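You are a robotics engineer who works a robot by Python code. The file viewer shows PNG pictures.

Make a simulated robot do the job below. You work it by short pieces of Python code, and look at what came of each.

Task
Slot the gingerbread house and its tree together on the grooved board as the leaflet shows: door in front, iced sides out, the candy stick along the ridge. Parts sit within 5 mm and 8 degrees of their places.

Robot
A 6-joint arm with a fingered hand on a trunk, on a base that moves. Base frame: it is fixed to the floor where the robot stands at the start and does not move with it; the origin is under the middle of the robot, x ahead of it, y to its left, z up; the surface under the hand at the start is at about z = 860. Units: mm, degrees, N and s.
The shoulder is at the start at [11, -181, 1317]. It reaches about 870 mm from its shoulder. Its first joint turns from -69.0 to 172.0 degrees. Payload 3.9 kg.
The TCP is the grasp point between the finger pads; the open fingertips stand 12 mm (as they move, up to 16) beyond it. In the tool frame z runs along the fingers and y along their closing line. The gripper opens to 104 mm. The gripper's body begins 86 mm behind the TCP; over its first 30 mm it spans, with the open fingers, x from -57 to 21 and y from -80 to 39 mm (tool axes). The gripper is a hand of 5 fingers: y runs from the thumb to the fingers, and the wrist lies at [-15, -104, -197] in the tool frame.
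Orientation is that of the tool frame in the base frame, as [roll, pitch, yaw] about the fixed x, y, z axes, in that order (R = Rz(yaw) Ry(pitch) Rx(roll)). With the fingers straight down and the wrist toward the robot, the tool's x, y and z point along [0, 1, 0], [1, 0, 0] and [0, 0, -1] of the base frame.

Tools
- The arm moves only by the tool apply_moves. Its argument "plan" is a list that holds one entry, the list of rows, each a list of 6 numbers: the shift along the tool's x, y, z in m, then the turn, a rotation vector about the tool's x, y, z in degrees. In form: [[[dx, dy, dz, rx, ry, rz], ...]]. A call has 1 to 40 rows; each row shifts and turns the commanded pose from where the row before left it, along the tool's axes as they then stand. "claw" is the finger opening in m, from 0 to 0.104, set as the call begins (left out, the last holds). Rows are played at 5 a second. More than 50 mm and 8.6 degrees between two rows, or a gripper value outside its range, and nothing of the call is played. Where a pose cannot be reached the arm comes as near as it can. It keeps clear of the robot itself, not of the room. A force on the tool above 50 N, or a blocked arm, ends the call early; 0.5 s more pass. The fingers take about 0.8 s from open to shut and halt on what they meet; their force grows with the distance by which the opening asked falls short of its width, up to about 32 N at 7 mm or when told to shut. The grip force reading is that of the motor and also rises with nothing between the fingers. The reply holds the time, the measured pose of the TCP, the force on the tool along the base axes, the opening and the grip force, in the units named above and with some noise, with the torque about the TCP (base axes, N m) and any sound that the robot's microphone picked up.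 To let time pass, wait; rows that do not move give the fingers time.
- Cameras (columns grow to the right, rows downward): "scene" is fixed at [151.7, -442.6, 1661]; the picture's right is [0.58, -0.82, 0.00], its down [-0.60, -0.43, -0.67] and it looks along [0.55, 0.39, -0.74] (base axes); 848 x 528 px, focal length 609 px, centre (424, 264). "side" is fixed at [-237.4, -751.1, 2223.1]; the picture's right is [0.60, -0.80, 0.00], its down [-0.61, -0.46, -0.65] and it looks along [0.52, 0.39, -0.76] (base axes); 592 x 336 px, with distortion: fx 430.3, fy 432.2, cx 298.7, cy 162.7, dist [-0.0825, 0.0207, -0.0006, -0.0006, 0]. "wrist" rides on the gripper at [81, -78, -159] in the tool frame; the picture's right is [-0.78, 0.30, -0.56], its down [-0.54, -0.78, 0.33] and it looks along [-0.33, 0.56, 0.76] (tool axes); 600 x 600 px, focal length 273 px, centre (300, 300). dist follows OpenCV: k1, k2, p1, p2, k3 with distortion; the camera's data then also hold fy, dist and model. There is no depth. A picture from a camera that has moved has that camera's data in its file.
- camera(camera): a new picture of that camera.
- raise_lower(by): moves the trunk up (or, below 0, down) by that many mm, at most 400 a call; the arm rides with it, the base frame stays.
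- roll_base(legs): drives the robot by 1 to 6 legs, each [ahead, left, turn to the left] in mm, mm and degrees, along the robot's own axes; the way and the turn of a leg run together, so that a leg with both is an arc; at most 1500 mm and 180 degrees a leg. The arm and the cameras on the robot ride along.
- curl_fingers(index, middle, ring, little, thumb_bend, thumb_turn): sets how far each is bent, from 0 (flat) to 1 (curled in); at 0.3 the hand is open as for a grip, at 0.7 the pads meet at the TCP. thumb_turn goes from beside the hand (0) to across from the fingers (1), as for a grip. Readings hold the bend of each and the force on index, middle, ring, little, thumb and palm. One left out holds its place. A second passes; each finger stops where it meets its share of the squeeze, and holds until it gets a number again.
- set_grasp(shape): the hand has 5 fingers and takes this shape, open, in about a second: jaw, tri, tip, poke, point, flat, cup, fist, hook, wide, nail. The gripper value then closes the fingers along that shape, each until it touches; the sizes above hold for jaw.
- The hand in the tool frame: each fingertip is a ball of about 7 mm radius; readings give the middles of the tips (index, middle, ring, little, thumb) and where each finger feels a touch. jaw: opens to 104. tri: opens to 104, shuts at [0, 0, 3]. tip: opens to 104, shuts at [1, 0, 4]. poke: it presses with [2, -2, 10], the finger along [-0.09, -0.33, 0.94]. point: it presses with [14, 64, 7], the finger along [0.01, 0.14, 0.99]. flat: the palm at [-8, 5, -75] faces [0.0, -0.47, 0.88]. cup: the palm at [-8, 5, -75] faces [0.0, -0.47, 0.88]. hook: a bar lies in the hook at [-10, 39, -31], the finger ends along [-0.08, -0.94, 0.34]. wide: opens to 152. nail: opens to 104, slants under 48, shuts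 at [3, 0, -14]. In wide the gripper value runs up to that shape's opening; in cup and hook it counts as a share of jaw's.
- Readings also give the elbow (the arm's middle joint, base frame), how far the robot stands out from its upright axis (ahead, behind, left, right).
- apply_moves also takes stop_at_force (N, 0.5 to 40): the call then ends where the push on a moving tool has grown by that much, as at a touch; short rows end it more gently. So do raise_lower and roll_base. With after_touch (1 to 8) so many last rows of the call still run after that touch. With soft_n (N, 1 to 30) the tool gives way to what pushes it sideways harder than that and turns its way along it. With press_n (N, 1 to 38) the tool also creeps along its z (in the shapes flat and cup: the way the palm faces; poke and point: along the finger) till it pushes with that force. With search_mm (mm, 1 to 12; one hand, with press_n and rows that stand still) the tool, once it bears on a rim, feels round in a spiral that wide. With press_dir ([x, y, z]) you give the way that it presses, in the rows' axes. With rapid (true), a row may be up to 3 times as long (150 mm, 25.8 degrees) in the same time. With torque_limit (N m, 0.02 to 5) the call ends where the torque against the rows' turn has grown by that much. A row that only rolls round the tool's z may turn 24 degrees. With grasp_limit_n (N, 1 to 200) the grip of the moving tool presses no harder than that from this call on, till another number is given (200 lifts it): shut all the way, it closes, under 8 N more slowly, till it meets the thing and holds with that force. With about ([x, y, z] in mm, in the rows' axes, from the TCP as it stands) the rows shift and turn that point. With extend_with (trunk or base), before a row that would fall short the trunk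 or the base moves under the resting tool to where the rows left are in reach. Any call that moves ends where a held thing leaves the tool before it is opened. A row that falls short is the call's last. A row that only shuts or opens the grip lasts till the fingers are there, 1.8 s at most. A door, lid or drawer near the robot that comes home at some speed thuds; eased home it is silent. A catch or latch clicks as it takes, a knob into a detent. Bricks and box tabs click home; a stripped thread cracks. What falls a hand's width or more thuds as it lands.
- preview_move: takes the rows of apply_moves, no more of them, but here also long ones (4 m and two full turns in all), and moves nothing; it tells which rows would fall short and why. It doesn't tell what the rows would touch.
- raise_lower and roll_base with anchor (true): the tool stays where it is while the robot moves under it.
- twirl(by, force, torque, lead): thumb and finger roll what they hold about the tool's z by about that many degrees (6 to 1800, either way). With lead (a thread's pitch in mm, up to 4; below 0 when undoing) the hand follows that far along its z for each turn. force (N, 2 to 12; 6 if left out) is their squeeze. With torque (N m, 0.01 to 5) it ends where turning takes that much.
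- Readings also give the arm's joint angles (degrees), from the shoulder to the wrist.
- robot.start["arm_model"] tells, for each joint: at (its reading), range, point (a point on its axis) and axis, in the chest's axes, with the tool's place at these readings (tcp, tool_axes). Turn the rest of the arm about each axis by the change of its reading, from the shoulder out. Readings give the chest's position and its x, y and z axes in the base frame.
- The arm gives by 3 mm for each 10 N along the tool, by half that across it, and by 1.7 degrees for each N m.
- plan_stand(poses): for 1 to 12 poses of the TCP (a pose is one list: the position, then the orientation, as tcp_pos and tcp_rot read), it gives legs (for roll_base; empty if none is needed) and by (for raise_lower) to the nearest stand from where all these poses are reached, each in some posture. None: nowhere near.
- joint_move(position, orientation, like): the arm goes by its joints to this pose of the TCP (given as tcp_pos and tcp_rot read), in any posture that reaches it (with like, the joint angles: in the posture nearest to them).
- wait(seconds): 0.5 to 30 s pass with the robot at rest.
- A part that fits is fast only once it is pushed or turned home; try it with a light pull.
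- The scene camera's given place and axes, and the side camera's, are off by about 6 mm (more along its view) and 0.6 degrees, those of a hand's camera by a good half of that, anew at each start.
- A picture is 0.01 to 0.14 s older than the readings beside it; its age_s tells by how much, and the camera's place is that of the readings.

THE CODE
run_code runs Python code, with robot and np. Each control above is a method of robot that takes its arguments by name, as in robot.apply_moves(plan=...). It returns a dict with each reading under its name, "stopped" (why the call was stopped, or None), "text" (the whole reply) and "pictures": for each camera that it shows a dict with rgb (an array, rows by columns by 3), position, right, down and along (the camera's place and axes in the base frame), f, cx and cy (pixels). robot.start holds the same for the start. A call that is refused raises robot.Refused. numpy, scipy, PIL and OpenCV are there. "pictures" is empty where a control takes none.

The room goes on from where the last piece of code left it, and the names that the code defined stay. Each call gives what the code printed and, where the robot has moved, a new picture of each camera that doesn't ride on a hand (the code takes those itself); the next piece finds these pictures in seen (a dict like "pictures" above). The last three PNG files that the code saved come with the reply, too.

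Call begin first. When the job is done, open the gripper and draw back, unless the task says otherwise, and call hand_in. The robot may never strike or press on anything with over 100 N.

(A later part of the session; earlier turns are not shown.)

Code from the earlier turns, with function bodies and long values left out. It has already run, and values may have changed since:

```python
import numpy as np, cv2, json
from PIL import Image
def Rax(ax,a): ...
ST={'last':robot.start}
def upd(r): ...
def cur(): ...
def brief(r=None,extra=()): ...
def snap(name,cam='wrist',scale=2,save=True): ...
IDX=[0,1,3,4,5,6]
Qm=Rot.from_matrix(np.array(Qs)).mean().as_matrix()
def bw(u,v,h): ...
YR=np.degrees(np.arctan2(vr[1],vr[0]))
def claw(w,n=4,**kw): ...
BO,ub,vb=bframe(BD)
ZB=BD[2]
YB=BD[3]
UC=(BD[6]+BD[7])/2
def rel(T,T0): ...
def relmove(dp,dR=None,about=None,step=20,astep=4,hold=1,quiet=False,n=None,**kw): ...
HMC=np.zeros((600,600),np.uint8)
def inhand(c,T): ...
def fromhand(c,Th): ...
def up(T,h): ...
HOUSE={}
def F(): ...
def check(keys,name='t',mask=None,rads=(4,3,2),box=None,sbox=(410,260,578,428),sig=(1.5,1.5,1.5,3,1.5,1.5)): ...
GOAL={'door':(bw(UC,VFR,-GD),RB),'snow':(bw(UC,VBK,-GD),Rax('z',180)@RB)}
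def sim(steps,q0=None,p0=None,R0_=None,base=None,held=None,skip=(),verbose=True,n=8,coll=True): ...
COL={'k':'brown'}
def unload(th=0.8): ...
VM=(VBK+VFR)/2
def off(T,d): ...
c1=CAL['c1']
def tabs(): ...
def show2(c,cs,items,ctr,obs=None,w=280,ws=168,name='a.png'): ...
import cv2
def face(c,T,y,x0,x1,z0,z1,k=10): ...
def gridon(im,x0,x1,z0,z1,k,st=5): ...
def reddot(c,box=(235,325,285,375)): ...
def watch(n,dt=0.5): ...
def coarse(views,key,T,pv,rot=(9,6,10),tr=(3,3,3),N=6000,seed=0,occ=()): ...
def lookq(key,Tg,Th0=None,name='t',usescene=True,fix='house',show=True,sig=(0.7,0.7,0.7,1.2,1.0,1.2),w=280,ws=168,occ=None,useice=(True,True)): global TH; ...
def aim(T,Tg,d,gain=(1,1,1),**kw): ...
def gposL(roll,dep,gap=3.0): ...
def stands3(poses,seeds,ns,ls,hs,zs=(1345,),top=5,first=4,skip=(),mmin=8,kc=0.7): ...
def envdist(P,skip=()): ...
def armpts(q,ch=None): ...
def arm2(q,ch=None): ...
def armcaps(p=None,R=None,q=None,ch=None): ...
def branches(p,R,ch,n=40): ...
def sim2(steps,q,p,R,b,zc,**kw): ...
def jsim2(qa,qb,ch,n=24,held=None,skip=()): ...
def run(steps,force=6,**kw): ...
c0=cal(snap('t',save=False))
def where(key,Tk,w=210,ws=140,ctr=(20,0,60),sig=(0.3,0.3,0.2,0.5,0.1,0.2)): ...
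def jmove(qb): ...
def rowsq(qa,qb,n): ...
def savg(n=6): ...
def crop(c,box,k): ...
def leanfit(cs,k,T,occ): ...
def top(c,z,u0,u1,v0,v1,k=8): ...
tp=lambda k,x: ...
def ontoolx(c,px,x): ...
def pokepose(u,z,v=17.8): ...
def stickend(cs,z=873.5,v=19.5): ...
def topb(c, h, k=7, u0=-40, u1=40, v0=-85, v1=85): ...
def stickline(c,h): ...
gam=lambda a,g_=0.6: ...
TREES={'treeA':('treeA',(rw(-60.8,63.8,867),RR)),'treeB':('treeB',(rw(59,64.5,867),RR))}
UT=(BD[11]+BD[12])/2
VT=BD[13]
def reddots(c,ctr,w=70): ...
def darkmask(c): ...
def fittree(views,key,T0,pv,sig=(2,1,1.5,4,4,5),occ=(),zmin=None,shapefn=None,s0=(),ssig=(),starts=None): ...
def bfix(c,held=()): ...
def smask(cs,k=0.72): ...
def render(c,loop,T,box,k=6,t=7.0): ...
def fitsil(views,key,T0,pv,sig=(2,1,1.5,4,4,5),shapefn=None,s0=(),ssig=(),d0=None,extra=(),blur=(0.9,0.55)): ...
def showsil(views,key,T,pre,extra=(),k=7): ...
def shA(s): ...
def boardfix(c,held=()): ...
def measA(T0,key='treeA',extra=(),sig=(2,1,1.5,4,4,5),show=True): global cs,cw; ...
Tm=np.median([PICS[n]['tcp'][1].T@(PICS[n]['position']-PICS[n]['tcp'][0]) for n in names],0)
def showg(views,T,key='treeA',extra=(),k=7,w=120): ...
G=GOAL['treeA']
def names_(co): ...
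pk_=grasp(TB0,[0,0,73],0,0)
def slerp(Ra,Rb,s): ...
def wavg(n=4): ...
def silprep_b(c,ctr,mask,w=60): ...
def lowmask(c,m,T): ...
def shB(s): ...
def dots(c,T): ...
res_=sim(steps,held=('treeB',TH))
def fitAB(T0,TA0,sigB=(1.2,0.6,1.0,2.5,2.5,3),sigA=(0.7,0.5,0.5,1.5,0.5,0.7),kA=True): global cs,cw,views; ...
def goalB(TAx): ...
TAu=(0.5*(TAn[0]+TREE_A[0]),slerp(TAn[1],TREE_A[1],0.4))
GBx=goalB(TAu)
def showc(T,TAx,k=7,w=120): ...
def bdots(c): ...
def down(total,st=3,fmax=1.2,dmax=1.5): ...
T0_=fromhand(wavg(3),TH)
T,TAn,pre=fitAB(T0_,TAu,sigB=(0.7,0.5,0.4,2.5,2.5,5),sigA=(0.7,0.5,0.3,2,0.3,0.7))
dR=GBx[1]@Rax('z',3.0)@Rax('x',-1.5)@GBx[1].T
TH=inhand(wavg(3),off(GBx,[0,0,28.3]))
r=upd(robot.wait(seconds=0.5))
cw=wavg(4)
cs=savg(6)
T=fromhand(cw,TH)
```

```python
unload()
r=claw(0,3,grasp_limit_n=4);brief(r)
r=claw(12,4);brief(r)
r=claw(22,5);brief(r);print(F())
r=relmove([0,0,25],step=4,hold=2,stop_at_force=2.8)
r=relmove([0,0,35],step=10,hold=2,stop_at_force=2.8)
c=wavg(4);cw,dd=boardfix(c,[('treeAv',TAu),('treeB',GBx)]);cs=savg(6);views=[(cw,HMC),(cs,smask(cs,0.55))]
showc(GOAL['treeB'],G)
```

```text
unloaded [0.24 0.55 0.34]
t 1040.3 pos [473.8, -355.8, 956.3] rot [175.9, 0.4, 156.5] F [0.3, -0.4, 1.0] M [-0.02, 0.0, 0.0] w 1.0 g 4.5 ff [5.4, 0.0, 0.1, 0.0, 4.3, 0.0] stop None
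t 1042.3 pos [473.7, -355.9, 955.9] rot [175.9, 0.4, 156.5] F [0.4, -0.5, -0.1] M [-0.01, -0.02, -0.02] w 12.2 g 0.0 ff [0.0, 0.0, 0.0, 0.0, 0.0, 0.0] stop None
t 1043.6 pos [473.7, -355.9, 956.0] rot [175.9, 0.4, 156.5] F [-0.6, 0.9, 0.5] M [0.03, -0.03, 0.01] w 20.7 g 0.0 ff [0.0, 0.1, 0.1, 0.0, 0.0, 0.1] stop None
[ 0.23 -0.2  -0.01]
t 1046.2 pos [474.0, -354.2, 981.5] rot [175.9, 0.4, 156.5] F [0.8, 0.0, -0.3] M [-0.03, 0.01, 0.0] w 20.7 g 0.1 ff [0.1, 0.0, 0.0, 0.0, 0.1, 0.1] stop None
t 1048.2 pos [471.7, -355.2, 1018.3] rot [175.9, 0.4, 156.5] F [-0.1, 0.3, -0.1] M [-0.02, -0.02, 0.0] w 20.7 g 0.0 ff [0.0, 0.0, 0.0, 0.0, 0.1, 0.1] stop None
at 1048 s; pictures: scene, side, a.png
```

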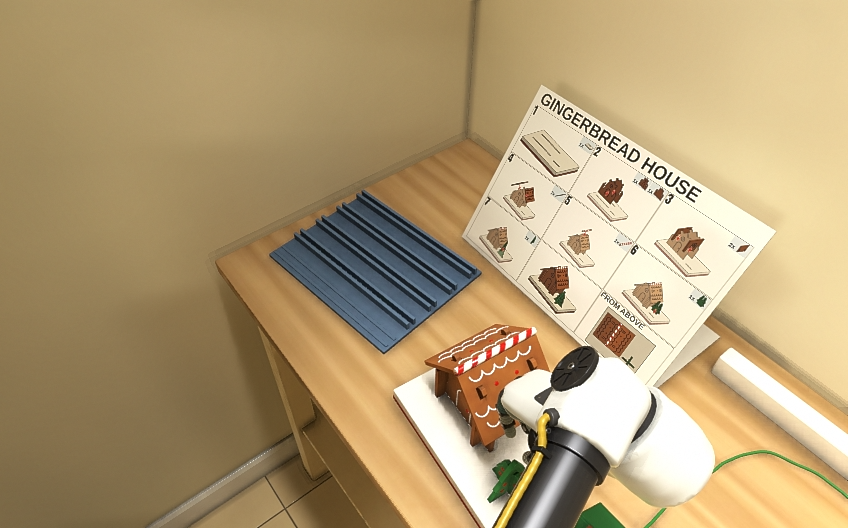

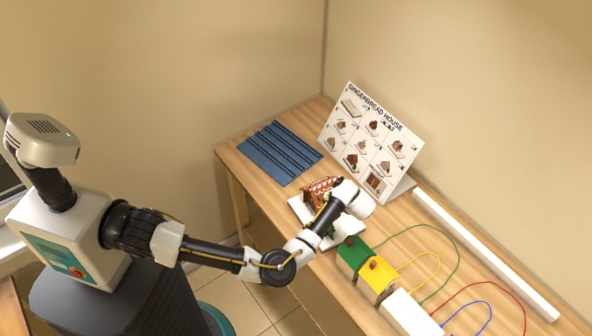

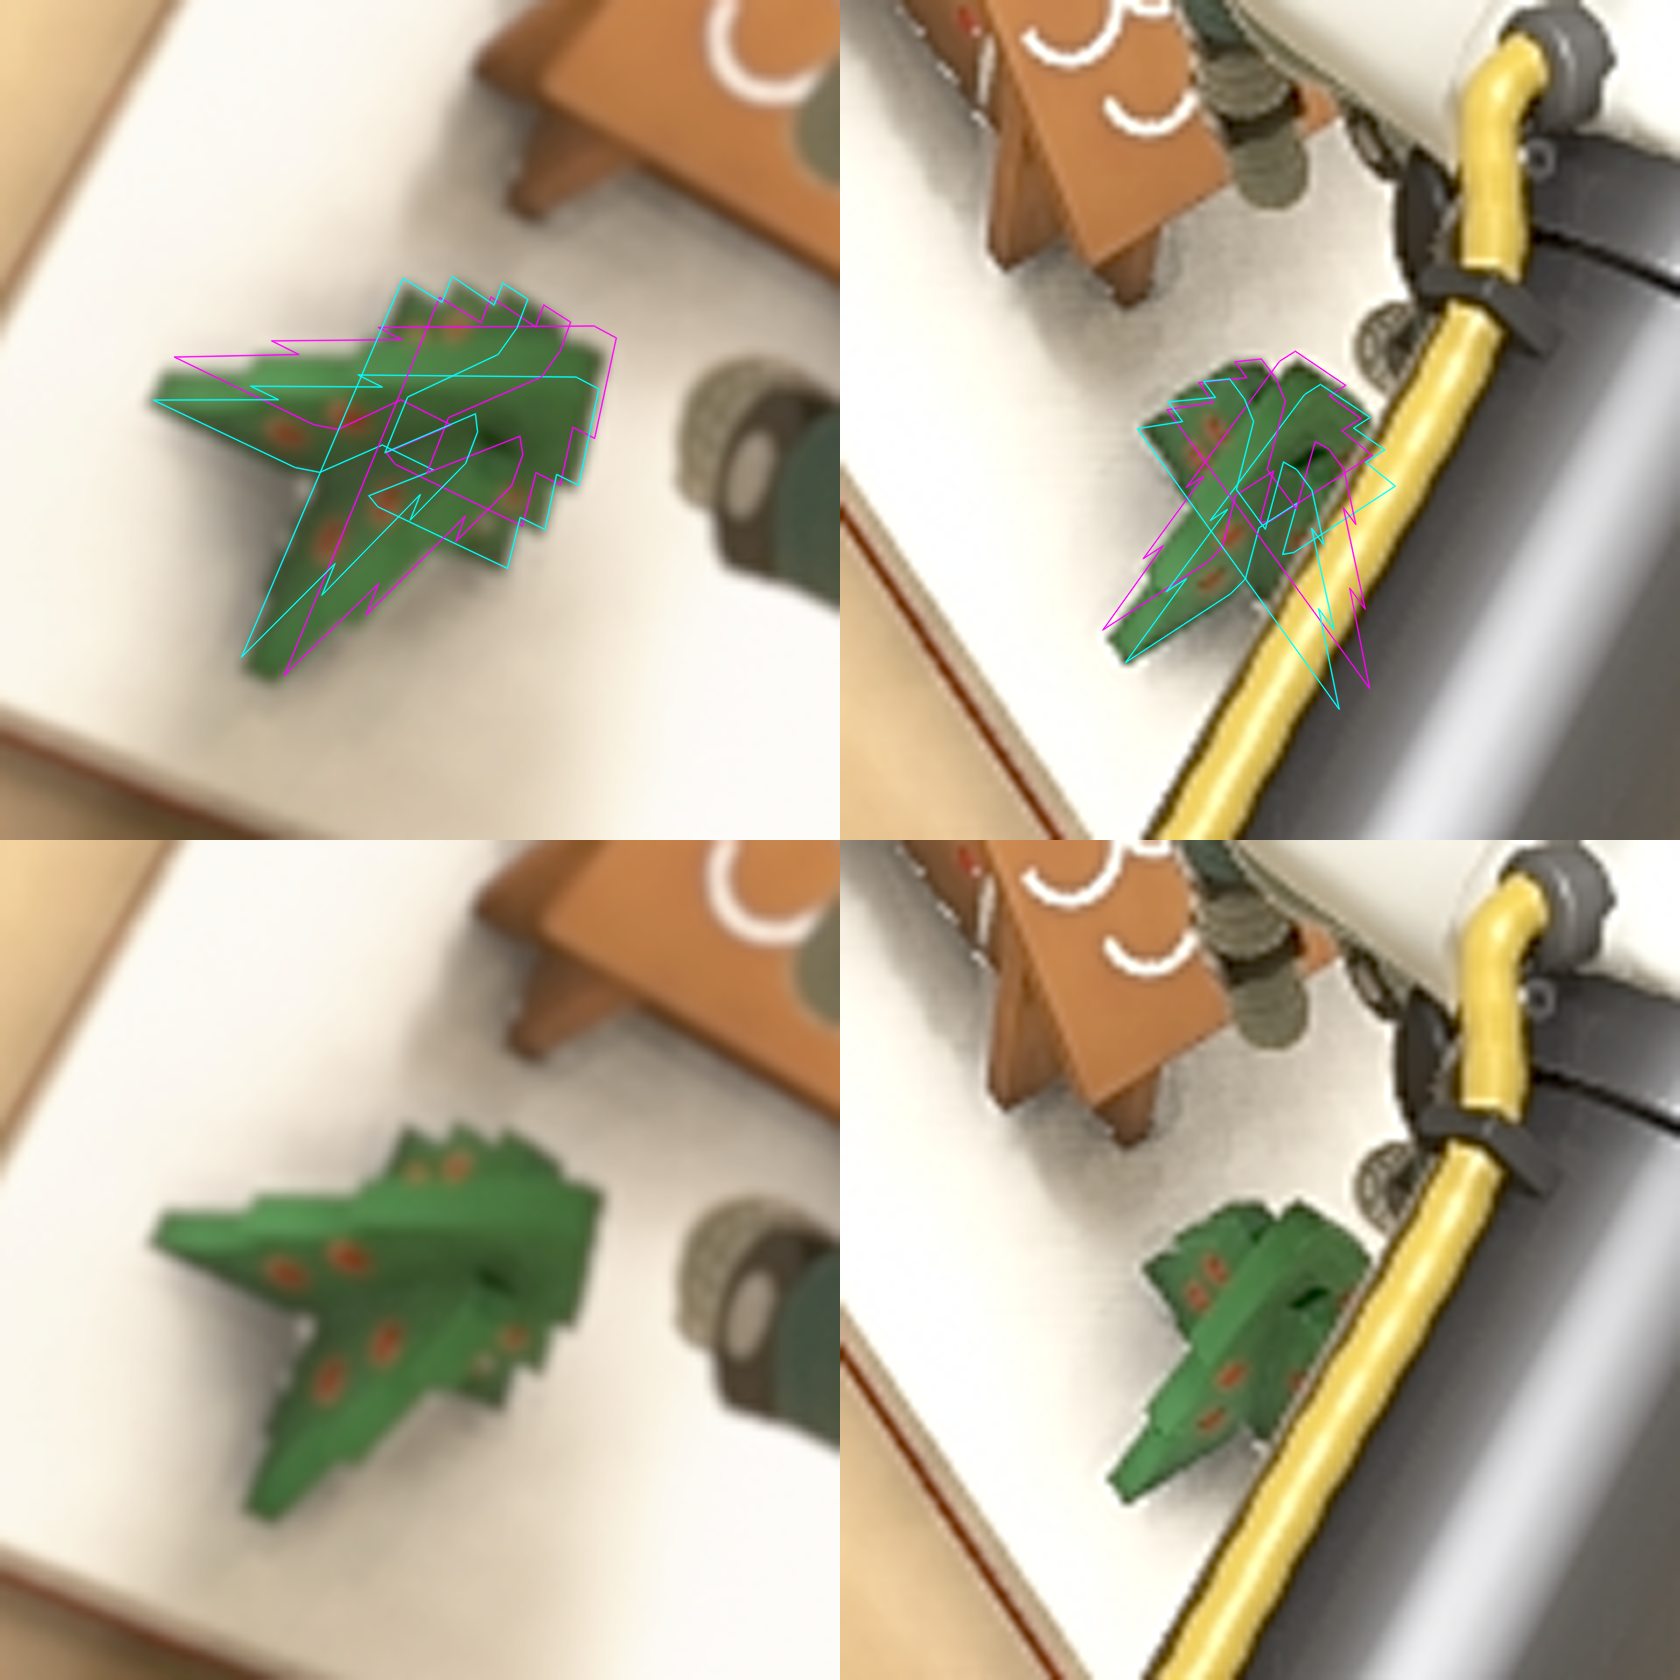

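```python
vT=list(views)
TREES['treeB']=('treeB',GOAL['treeB'])
p,R=cur();Rn=pk_[1]
Rv=Rax('z',YB-YR)@pk_[1]
pv_=bw(150,-215,0);pv_[2]=1075
steps=[('m',np.r_[p[:2],1115],R),('m',np.r_[(p[:2]+pv_[:2])/2,1115],slerp(R,Rv,0.5)),('m',np.r_[pv_[:2],1115],Rv),('m',pv_,Rv)]
res_=sim(steps);print(res_[:2]);assert res_[0]>5 and res_[1][0]>15
run(steps,force=5)
c=snap('w');cF=wavg(4)
```

```text
m [ 472. -355. 1115.] q [21, 72, 74, 103, -85, -59] margin 30 clear (55.7, 'decor', 1)
m [ 447. -314. 1115.] q [-10, 97, 82, 132, -54, -57] margin -999 clear (108.3, 'decor', 0)
(-999, (55.7, 'decor', 1))
Traceback (most recent call last):
  File "code225", line 7, in <module>
    res_=sim(steps);print(res_[:2]);assert res_[0]>5 and res_[1][0]>15
                                           ^^^^^^^^^^^^^^^^^^^^^^^^^^^
AssertionError
at 1048 s; pictures: none, as the robot has not moved
```

```python
p,R=cur()
base_steps=[('m',np.r_[p[:2],1118],R),('m',np.array([552,-181,1118.]),slerp(R,Rn,0.5))]
def look_at_q(pt,Rr):
    cpos=pt+Rr@Tm;Rc=Rr@Qm;x=(bw(UC,VM-40,50)-cpos)@Rc;x2=(bw(UT,VT,30)-cpos)@Rc
    return (300+273*x[:2]/x[2]).round(),(300+273*x2[:2]/x2[2]).round(),np.round([(cpos-BO)@ub,(cpos-BO)@vb,cpos[2]-ZB])
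for u_,v_,z_,yaw,pit in [(150,-150,1080,0,0),(100,-200,1060,0,0),(60,-200,1060,15,0),(130,-200,1050,15,20),(130,-230,1020,15,30),(60,-230,1020,15,30),(100,-180,1060,15,20)]:
    pv_=bw(u_,v_,0);pv_[2]=z_;Rv=Rax('z',YB+yaw-YR)@Rn;Rv=Rv@Rax('x',-pit)
    steps=base_steps+[('m',np.array([540,-170,1118.]),Rn),('m',np.r_[pv_[:2],1118],Rv),('m',pv_,Rv)]
    res_=sim(steps,verbose=False);print((u_,v_,z_,yaw,pit),round(res_[0]),res_[1],res_[2][IDX].round(),Rv[:,2].round(2),look_at_q(pv_,Rv))
```

```text
(150, -150, 1080, 0, 0) 15 (55.9, 'decor', 1) [  8.  57. 109.  29. -87.  55.] [ 0.  0. -1.] (array([185., 327.]), array([260., 385.]), array([  69., -228.,  356.]))
(100, -200, 1060, 0, 0) 9 (55.9, 'decor', 1) [ 10.  39. 116.  14. -98.  50.] [ 0.  0. -1.] (array([250., 309.]), array([311., 365.]), array([  19., -278.,  336.]))
(60, -200, 1060, 15, 0) 12 (55.9, 'decor', 1) [ 14.  35. 114.  17. -94.  35.] [ 0.  0. -1.] (array([286., 340.]), array([332., 409.]), array([   2., -297.,  336.]))
(130, -200, 1050, 15, 20) -999 (55.9, 'decor', 1) [  5.  52. 122.  20. -81.  49.] [ 0.34 -0.04 -0.94] (array([226., 334.]), array([286., 412.]), array([  85., -345.,  289.]))
(130, -230, 1020, 15, 30) -999 (55.9, 'decor', 1) [ -5.  57. 127.  13. -75.  59.] [ 0.5  -0.06 -0.87] (array([240., 325.]), array([302., 402.]), array([  90., -393.,  235.]))
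(60, -230, 1020, 15, 30) 13 (55.9, 'decor', 1) [-12.  26. 119. -21. -54.  50.] [ 0.5  -0.06 -0.87] (array([285., 362.]), array([345., 437.]), array([  20., -393.,  235.]))
(100, -180, 1060, 15, 20) -999 (55.9, 'decor', 1) [ -1.  57. 123.  16. -73.  56.] [ 0.34 -0.04 -0.94] (array([233., 366.]), array([294., 445.]), array([  55., -325.,  299.]))
at 1048 s; pictures: none, as the robot has not moved
```

```python
pv_=bw(110,-235,0);pv_[2]=1010;Rv=Rax('z',YB+15-YR)@Rn@Rax('x',-32)
steps=base_steps+[('m',np.array([560,-170,1118.]),Rn),('b',-215,0,20,'tr'),('m',np.r_[pv_[:2],1100],Rv),('m',pv_,Rv)]
res_=sim(steps);print(res_[:2],look_at_q(pv_,Rv));assert res_[0]>5 and res_[1][0]>15
run(steps,force=5)
c=snap('w');cF=wavg(4)
```

```text
m [ 472. -355. 1118.] q [22, 72, 74, 103, -85, -58] margin 29 clear (55.9, 'decor', 1)
m [ 552. -181. 1118.] q [34, 38, 93, 44, -88, -4] margin 26 clear (98.5, 'roofRH', 0)
m [ 560. -170. 1118.] q [38, 22, 91, 6, -96, 21] margin 18 clear (113.1, 'roofLH', 0)
b [ 456. -200. 1118.] q [38, 22, 91, 6, -96, 21] margin 18 clear (104.7, 'roofLH', 3)
m [ 419. -229. 1100.] q [5, 32, 113, -8, -60, 42] margin 21 clear (111.1, 'roofRH', 3)
m [ 419. -229. 1010.] q [0, 25, 102, -18, -45, 47] margin 31 clear (71.3, 'roofRH', 3)
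(np.float64(18.342190409236338), (55.9, 'decor', 1)) (array([257., 332.]), array([319., 408.]), array([  71., -401.,  220.]))
t 1052.8 pos [472.3, -355.2, 1118.9] rot [175.9, 0.4, 156.5] F [-0.4, -0.2, -0.1] M [0.02, 0.0, 0.02] w 20.7 g 0.1 ff [0.0, 0.0, 0.0, 0.1, 0.0, 0.1] stop None ('joint angles', [21.0, 74.0, 0.0, 75.7, 104.4, -84.5, -57.9])
t 1060.9 pos [552.0, -180.2, 1116.5] rot [177.5, -0.8, 118.8] F [-0.2, 0.1, 0.0] M [-0.05, 0.0, 0.0] w 20.7 g 0.0 ff [0.1, 0.0, 0.0, 0.0, 0.0, 0.0] stop None ('joint angles', [34.0, 38.9, 0.0, 94.9, 45.0, -88.4, -3.9])
t 1062.8 pos [561.1, -170.0, 1117.6] rot [-179.9, 0.6, 81.0] F [-0.3, -0.4, 0.0] M [0.01, 0.03, 0.01] w 20.7 g 0.1 ff [0.0, 0.0, 0.0, 0.0, 0.0, 0.1] stop None ('joint angles', [39.1, 22.5, 0.0, 92.0, 5.2, -97.3, 21.7])
t 1067.5 pos [482.1, -195.2, 1117.8] rot [180.0, 0.7, 81.2] F [-0.9, 0.2, -0.9] M [0.03, 0.02, 0.01] w 20.7 g 0.0 ff [0.1, 0.0, 0.0, 0.0, 0.1, 0.0] stop stopped in leg 1: the robot was blocked (the scanner: something stands in the base's way); the commanded pose is now the measured one ('robot x, y, heading', [-188.8, 9.4, 19.8]) ('joint angles', [39.1, 22.4, 0.0, 92.0, 5.2, -97.3, 21.5]) ('elbow', [129.0, -204.2, 1127.4])
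STOPPED
at 1068 s; pictures: scene, side, w.png
```

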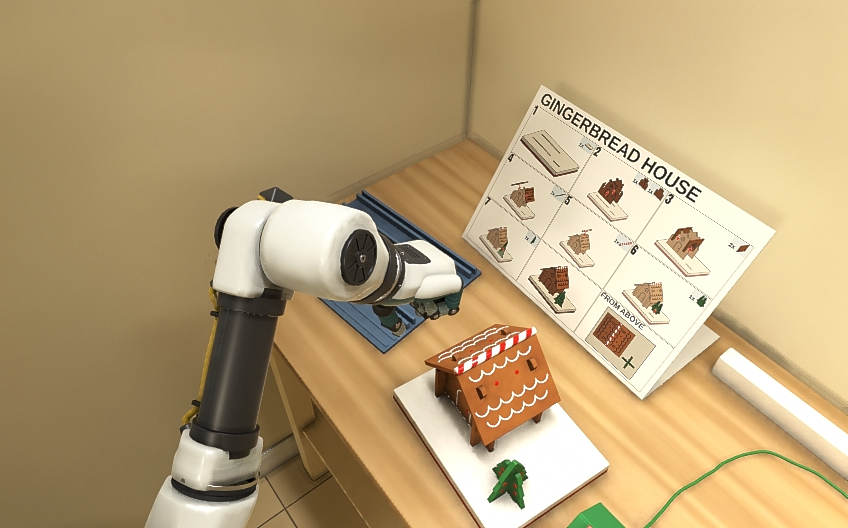

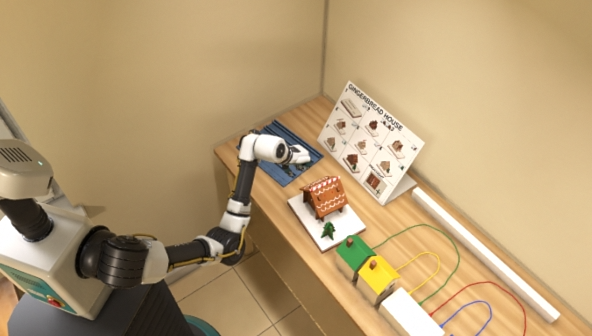

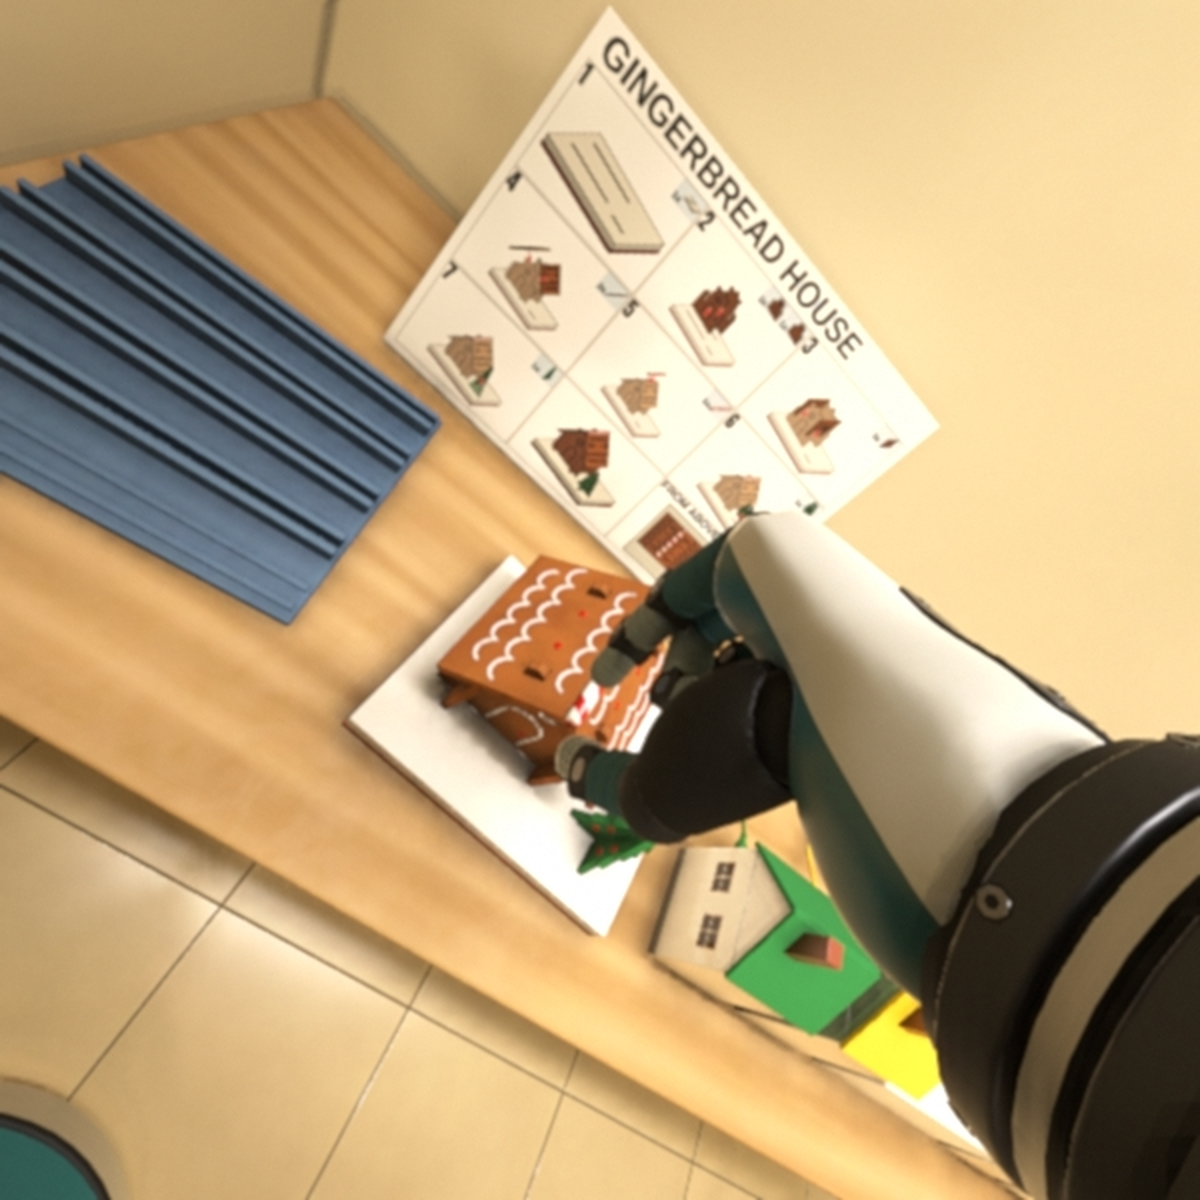

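```python
print(ST['last']['text'])
pv_=bw(120,-225,0);pv_[2]=1015;Rv=Rax('z',YB+8-YR)@Rn@Rax('x',-30)
steps=[('b',-165,18,19.8,'tr'),('m',np.r_[pv_[:2]+[15,0],1085],Rv),('m',pv_,Rv)]
res_=sim(steps);print(res_[:2],look_at_q(pv_,Rv));assert res_[0]>5 and res_[1][0]>15
run(steps,force=5)
c=snap('w');cF=wavg(4)
```

```text
clock: 1067.5
tcp_pos: [482.1, -195.2, 1117.8]
tcp_rot: [180.0, 0.7, 81.2]
contact_force: [-0.9, 0.2, -0.9]
moment: [0.03, 0.02, 0.01]
gripper_width: 20.7
grip_force: 0.0
shape: tip
bend: [0.62, 0.93, 0.95, 0.96, 0.62, 1.0]
finger forces: [0.1, 0.0, 0.0, 0.0, 0.1, 0.0]
fingertips: [[0.5, 16.8, 4.4], [-8.8, -3.1, -47.3], [-24.6, -6.8, -54.9], [-36.0, -9.3, -61.3], [-0.4, -18.9, 2.4]]
joint angles: [39.1, 22.4, 0.0, 92.0, 5.2, -97.3, 21.5]
elbow: [129.0, -204.2, 1127.4]
trunk travel left (down, up): [-447.0, 10.0]
robot x, y, heading: [-188.8, 9.4, 19.8]
stands out: [606.0, 305.0, 284.0, 481.0]
chest position: [-212.9, -4.3, 1344.0]
chest axes: [[0.942, 0.3356, -0.0019], [-0.3356, 0.942, 0.003], [0.0028, -0.0022, 1.0]]
stops so far: 1
stopped in leg 1: the robot was blocked (the scanner: something stands in the base's way); the commanded pose is now the measured one
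b [ 506. -187. 1118.] q [39, 22, 92, 5, -97, 21] margin 18 clear (104.5, 'roofLH', 3)
m [ 439. -242. 1085.] q [-1, 36, 116, -12, -65, 52] margin 21 clear (88.4, 'roofRH', 3)
m [ 424. -242. 1015.] q [-7, 30, 110, -21, -54, 57] margin 28 clear (64.4, 'roofRH', 2)
(np.float64(17.700000000000003), (64.4, 'roofRH', 2)) (array([237., 324.]), array([304., 396.]), array([  60., -382.,  230.]))
t 1069.0 pos [505.9, -185.6, 1118.3] rot [-179.9, 0.6, 81.4] F [-0.6, 0.6, -0.3] M [0.01, 0.03, 0.04] w 20.8 g 0.1 ff [0.0, 0.0, 0.0, 0.0, 0.0, 0.0] stop None ('robot x, y, heading', [-164.6, 16.9, 19.7]) ('joint angles', [39.1, 22.4, 0.0, 92.0, 5.2, -97.3, 21.5]) ('elbow', [151.7, -198.3, 1128.0])
t 1073.9 pos [438.3, -241.5, 1086.3] rot [149.7, 0.0, 75.7] F [0.1, -0.2, 0.1] M [0.01, 0.01, -0.02] w 20.8 g 0.0 ff [0.1, 0.0, 0.0, 0.0, 0.0, 0.1] stop None ('joint angles', [-0.6, 34.7, 0.0, 117.2, -13.4, -66.0, 51.5])
t 1077.2 pos [424.3, -243.0, 1014.6] rot [150.1, -0.4, 75.5] F [0.7, 0.1, -0.3] M [0.03, -0.02, -0.01] w 20.8 g 0.2 ff [0.0, 0.1, 0.0, 0.0, 0.0, 0.0] stop None ('joint angles', [-7.2, 29.7, 0.0, 110.9, -21.6, -55.1, 57.0])
at 1077 s; pictures: scene, side, w.png
```

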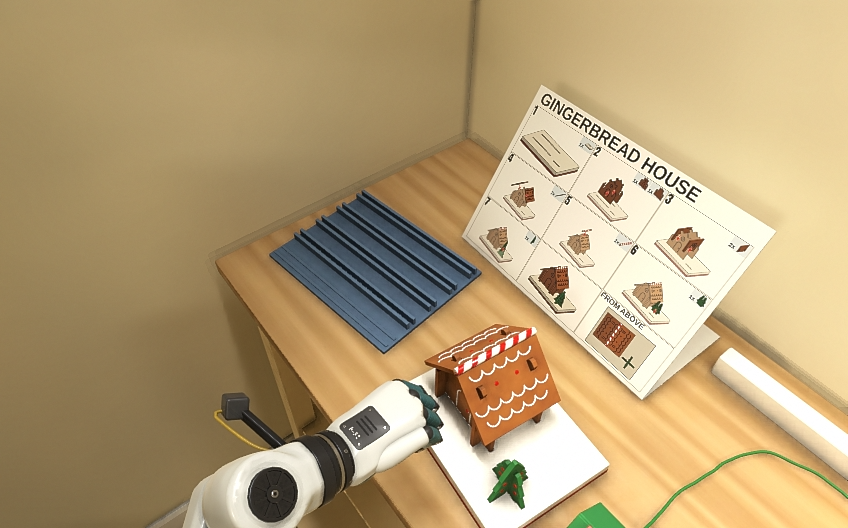

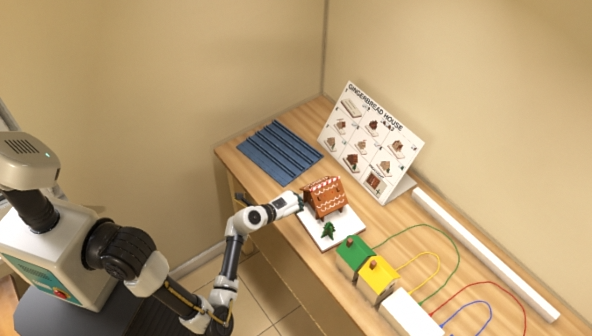

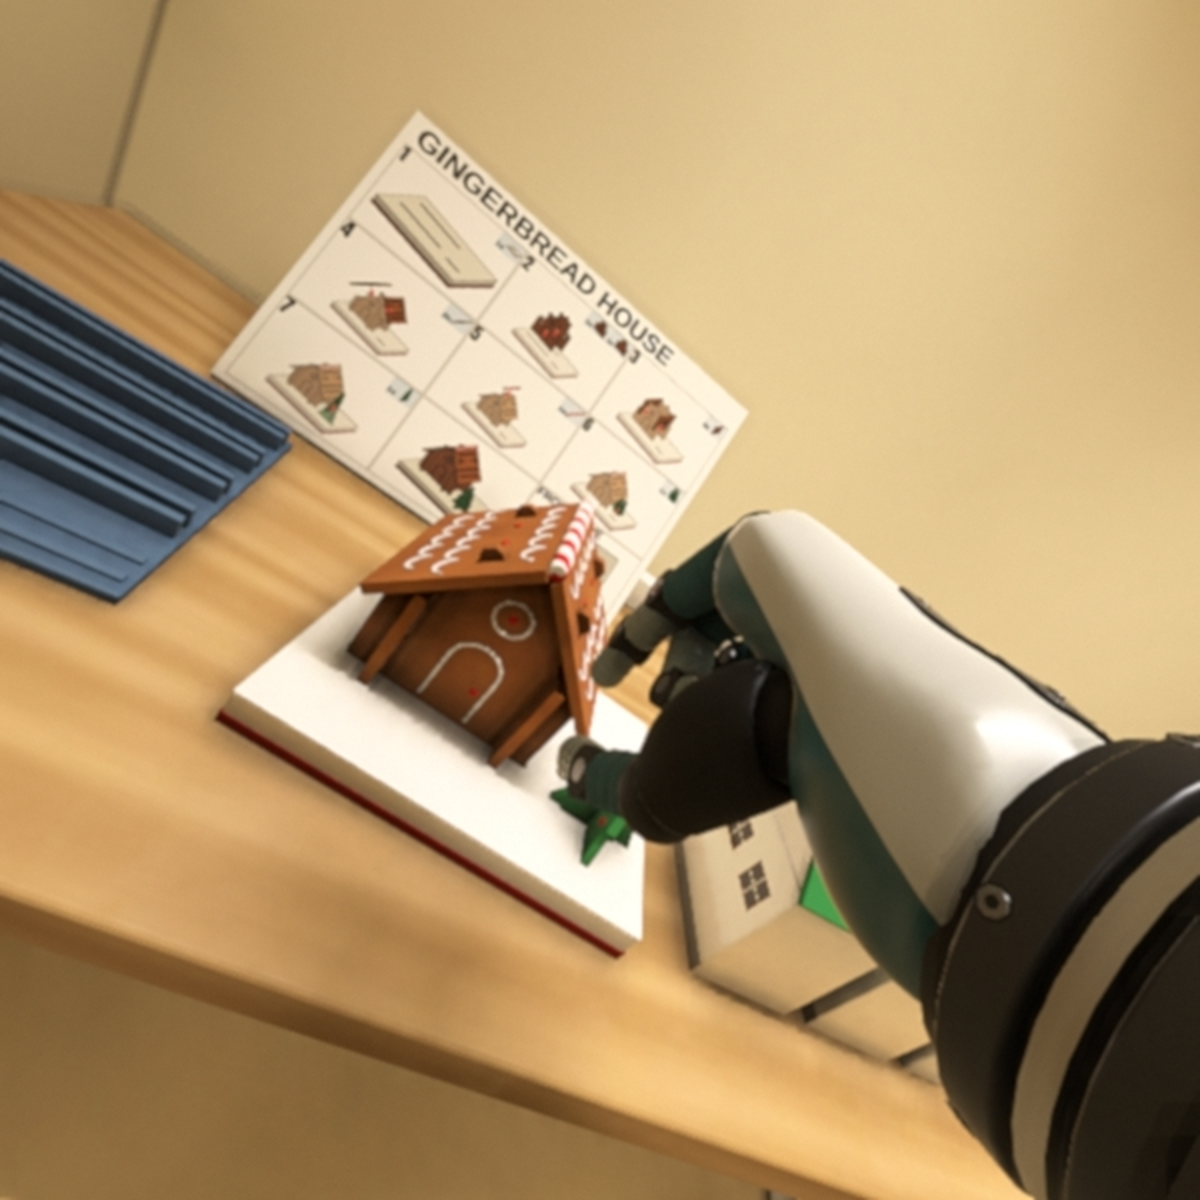

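```python
pv2=bw(195,-232,0);pv2[2]=1025
steps=[('m',pv2,Rv)];res_=sim(steps);print(look_at_q(pv2,Rv));assert res_[0]>5 and res_[1][0]>20
run(steps,force=5)
c=snap('w',save=False);cF2=wavg(5);cs=savg(8)
cw,dd=boardfix(cF2,[('treeAv',TAu),('treeB',GBx)]);print('boardfix',np.round(dd,2))
im=Image.fromarray(gam(crop(cw,(130,220,370,460),4),0.85));im2=Image.fromarray(crop(cs,(385,300,625,528),4))
o=Image.new('RGB',(1920,960));o.paste(im,(0,0));o.paste(im2,(960,0));o.save('final.png')
```

```text
m [ 389. -309. 1025.] q [-34, 66, 114, -22, -53, 101] margin 29 clear (67.4, 'roofRH', 2)
(array([179., 288.]), array([251., 363.]), array([ 135., -389.,  240.]))
t 1081.7 pos [388.2, -309.5, 1024.1] rot [150.1, 0.5, 75.3] F [-0.1, -0.7, 0.0] M [-0.01, -0.02, -0.04] w 20.8 g 0.0 ff [0.0, 0.0, 0.1, 0.0, 0.0, 0.1] stop None ('joint angles', [-32.4, 63.5, 0.0, 115.4, -21.8, -54.5, 96.6])
boardfix [-0.55  0.39 -0.08 -0.07 -0.09  0.  ]
at 1082 s; pictures: scene, side, final.png
```

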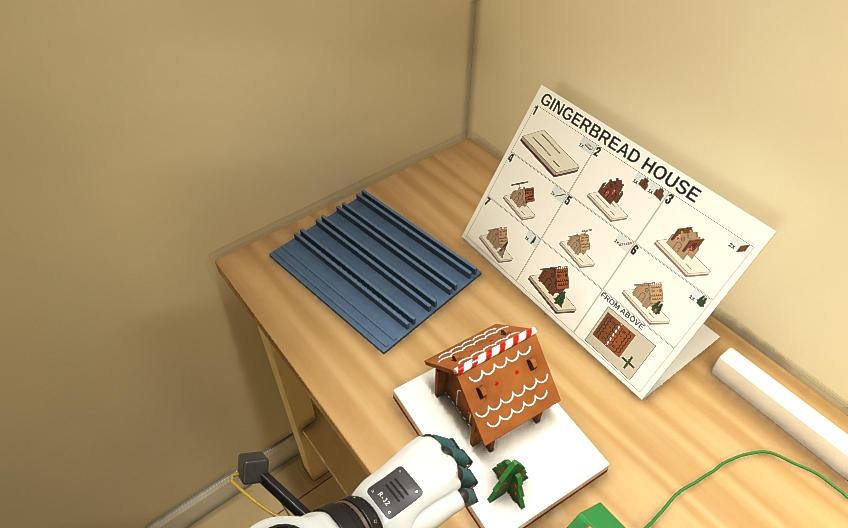

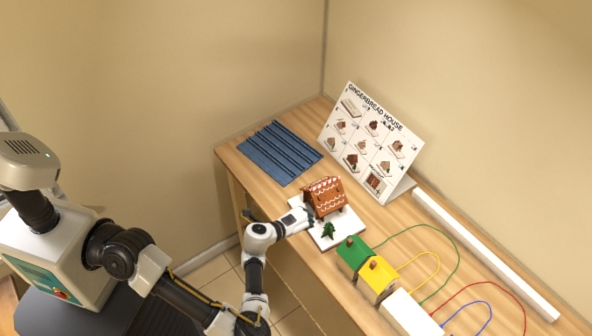

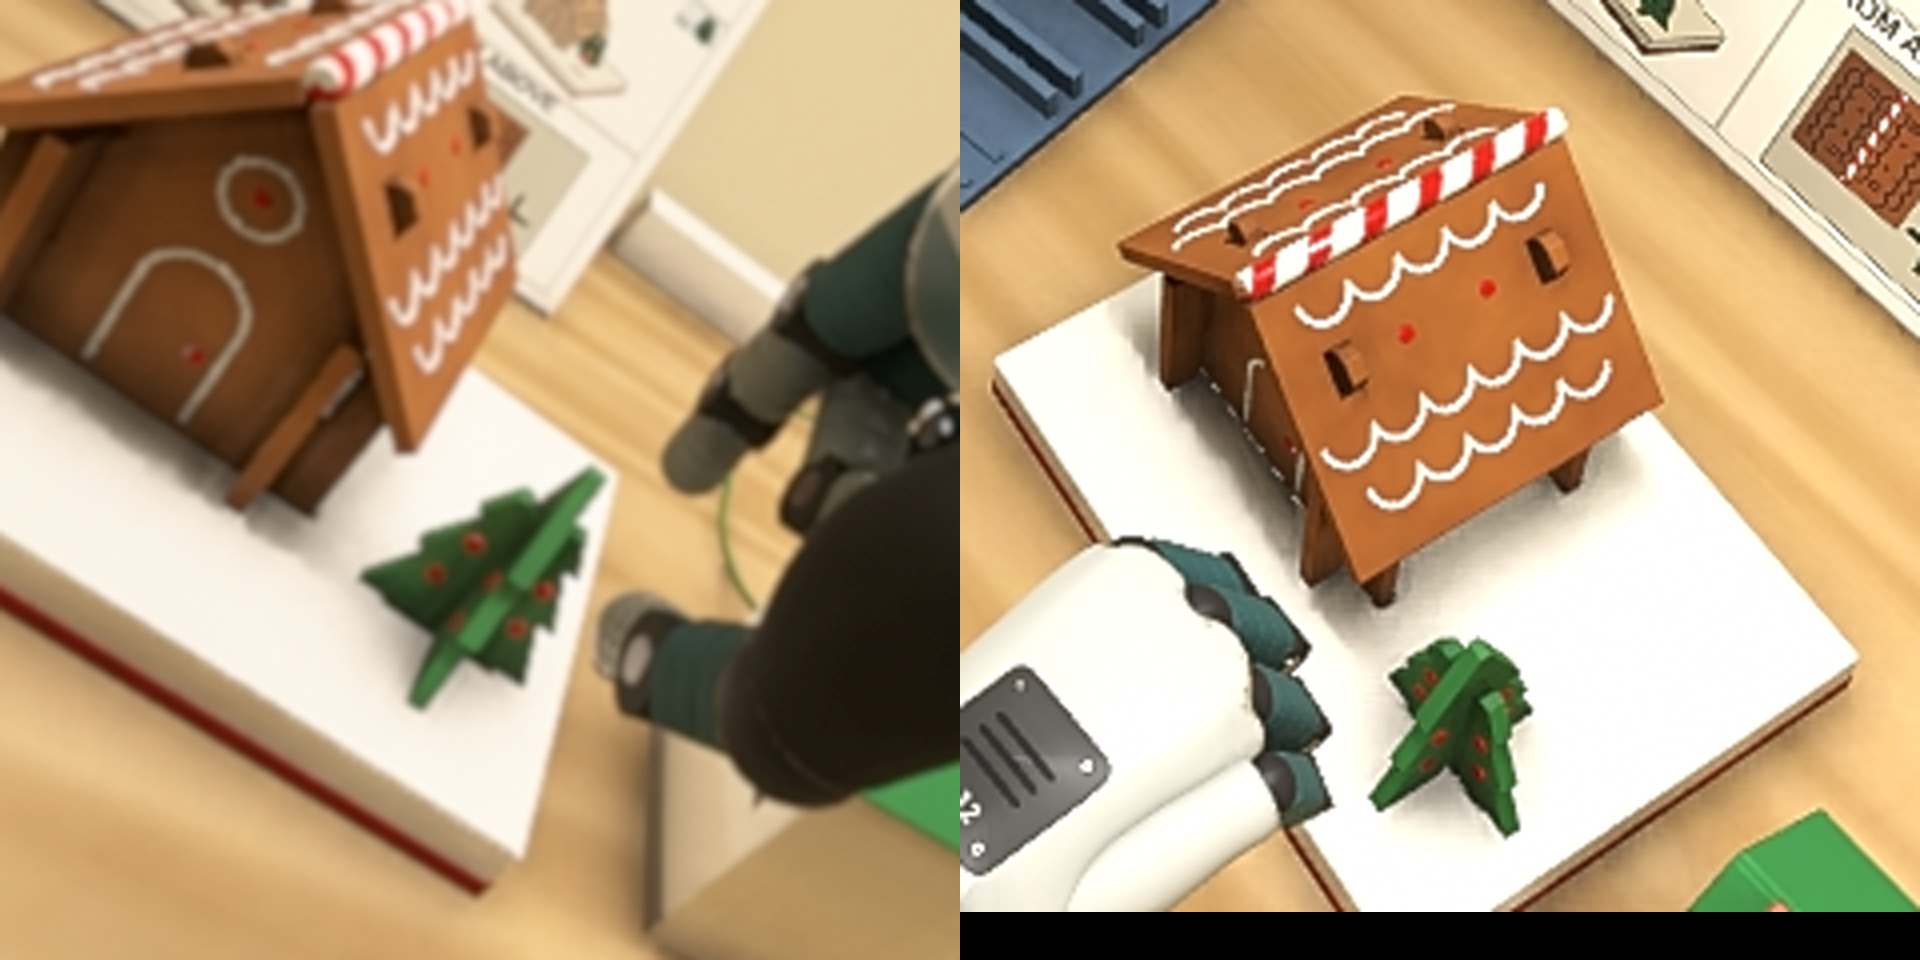

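```python
views=[(cw,HMC),(cs,smask(cs,0.55)),vT[0]]
TBf=GOAL['treeB'];TAf=up(G,1.0)
TB0f,TA0f=TBf,TAf
for it in range(2):
    TBf,pre,qB,dB=fitsil(views,'treeB',TB0f,np.array([0,0,10.]),sig=(2,2,2,3,2,4),extra=[('treeAv',TAf)])
    TAf,preA,qA,dA=fitsil(views,'treeAv',TA0f,np.array([0,0,10.]),sig=(2,2,2,3,2,3),extra=[('treeB',TBf)])
print('treeB',rel(TBf,GOAL['treeB']).round(1),qB);print('treeA',rel(TAf,G).round(1),qA)
views=views[:2];showc(TBf,TAf);import shutil;shutil.copy('a.png','tree.png')
COL['k']='brown';H_keep=dict(HOUSE)
check(['door','snow','wallR','wallL','roofR','roofL'],sbox=(410,300,578,468))
s0=robot.start['pictures']['side']['rgb'];s1=robot.camera(camera='side')['pictures']['side']['rgb']
c0=robot.start['pictures']['scene']['rgb'];c1=cs['rgb']
top_=np.hstack([c0,c1]);bot=np.hstack([cv2.resize(s0,(848,481)),cv2.resize(s1,(848,481))])
Image.fromarray(np.vstack([top_,bot])).save('cmp.png')
```

```text
Traceback (most recent call last):
  File "code230", line 5, in <module>
    TBf,pre,qB,dB=fitsil(views,'treeB',TB0f,np.array([0,0,10.]),sig=(2,2,2,3,2,4),extra=[('treeAv',TAf)])
                  ~~~~~~^^^^^^^^^^^^^^^^^^^^^^^^^^^^^^^^^^^^^^^^^^^^^^^^^^^^^^^^^^^^^^^^^^^^^^^^^^^^^^^^^
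  File "code189", line 36, in fitsil
    s_=least_squares(f,d,jac,loss='soft_l1',f_scale=1.0,max_nfev=12,xtol=1e-3);d=s_.x
  File "code189", line 33, in f
    out.append((gaussian_filter(r_,blur[i]*bl)-al)[ok]/0.22)
                                   ~~~~^^^
IndexError: tuple index out of range
at 1082 s; pictures: none, as the robot has not moved
```

```python
views=[(cw,HMC),(cs,smask(cs,0.55)),vT[0]];BL3=(0.9,0.55,0.9)
TBf=GOAL['treeB'];TAf=up(G,1.0)
TB0f,TA0f=TBf,TAf
for it in range(2):
    TBf,pre,qB,dB=fitsil(views,'treeB',TB0f,np.array([0,0,10.]),sig=(2,2,2,3,2,4),extra=[('treeAv',TAf)],blur=BL3)
    TAf,preA,qA,dA=fitsil(views,'treeAv',TA0f,np.array([0,0,10.]),sig=(2,2,2,3,2,3),extra=[('treeB',TBf)],blur=BL3)
print('treeB',rel(TBf,GOAL['treeB']).round(1),qB);print('treeA',rel(TAf,G).round(1),qA)
views=views[:2];showc(TBf,TAf);import shutil;shutil.copy('a.png','tree.png')
COL['k']='brown';H_keep=dict(HOUSE)
check(['door','snow','wallR','wallL','roofR','roofL'],sbox=(410,300,578,468))
s0=robot.start['pictures']['side']['rgb'];s1=robot.camera(camera='side')['pictures']['side']['rgb']
c0=robot.start['pictures']['scene']['rgb'];c1=cs['rgb']
top_=np.hstack([c0,c1]);bot=np.hstack([cv2.resize(s0,(848,481)),cv2.resize(s1,(848,481))])
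Image.fromarray(np.vstack([top_,bot])).save('cmp.png')
```

```text
treeB [ 0.2 -1.2 -0.3  0.6 -0.5  0.4] ([1060, 1156, 546], [0.145, 0.132, 0.1], 7)
treeA [ 1.1  0.   0.5  0.4 -0.1 -0.2] ([1060, 1156, 546], [0.146, 0.13, 0.1], 9)
door [-0.32  0.49 -0.1   0.79  0.34 -0.67] [(75, 0.22), (34, 0.32), (70, 0.12), (25, 0.05)]
snow [-0.53  0.39  1.39 -0.53 -0.78  0.09] [(1, 0.43), (24, 0.24), (0, 0), (0, 0)]
wallR [-0.78  0.17 -0.24  0.77 -0.97 -0.72] [(44, 0.27), (37, 0.17), (0, 0), (0, 0)]
wallL [ 6.84 -1.36 -0.84  0.74 -3.05  1.82] [(63, 0.16), (14, 0.55), (0, 0), (0, 0)]
roofR [ 2.77  2.98 -1.17  0.7  -0.72  0.29] [(143, 0.25), (77, 0.28), (75, 0.35), (95, 0.16)]
roofL [ 0.45 -1.01 -0.07 -0.01 -0.23  0.65] [(133, 0.46), (162, 0.36), (74, 0.64), (93, 0.11)]
at 1082 s; pictures: tree.png, a.png, cmp.png
```

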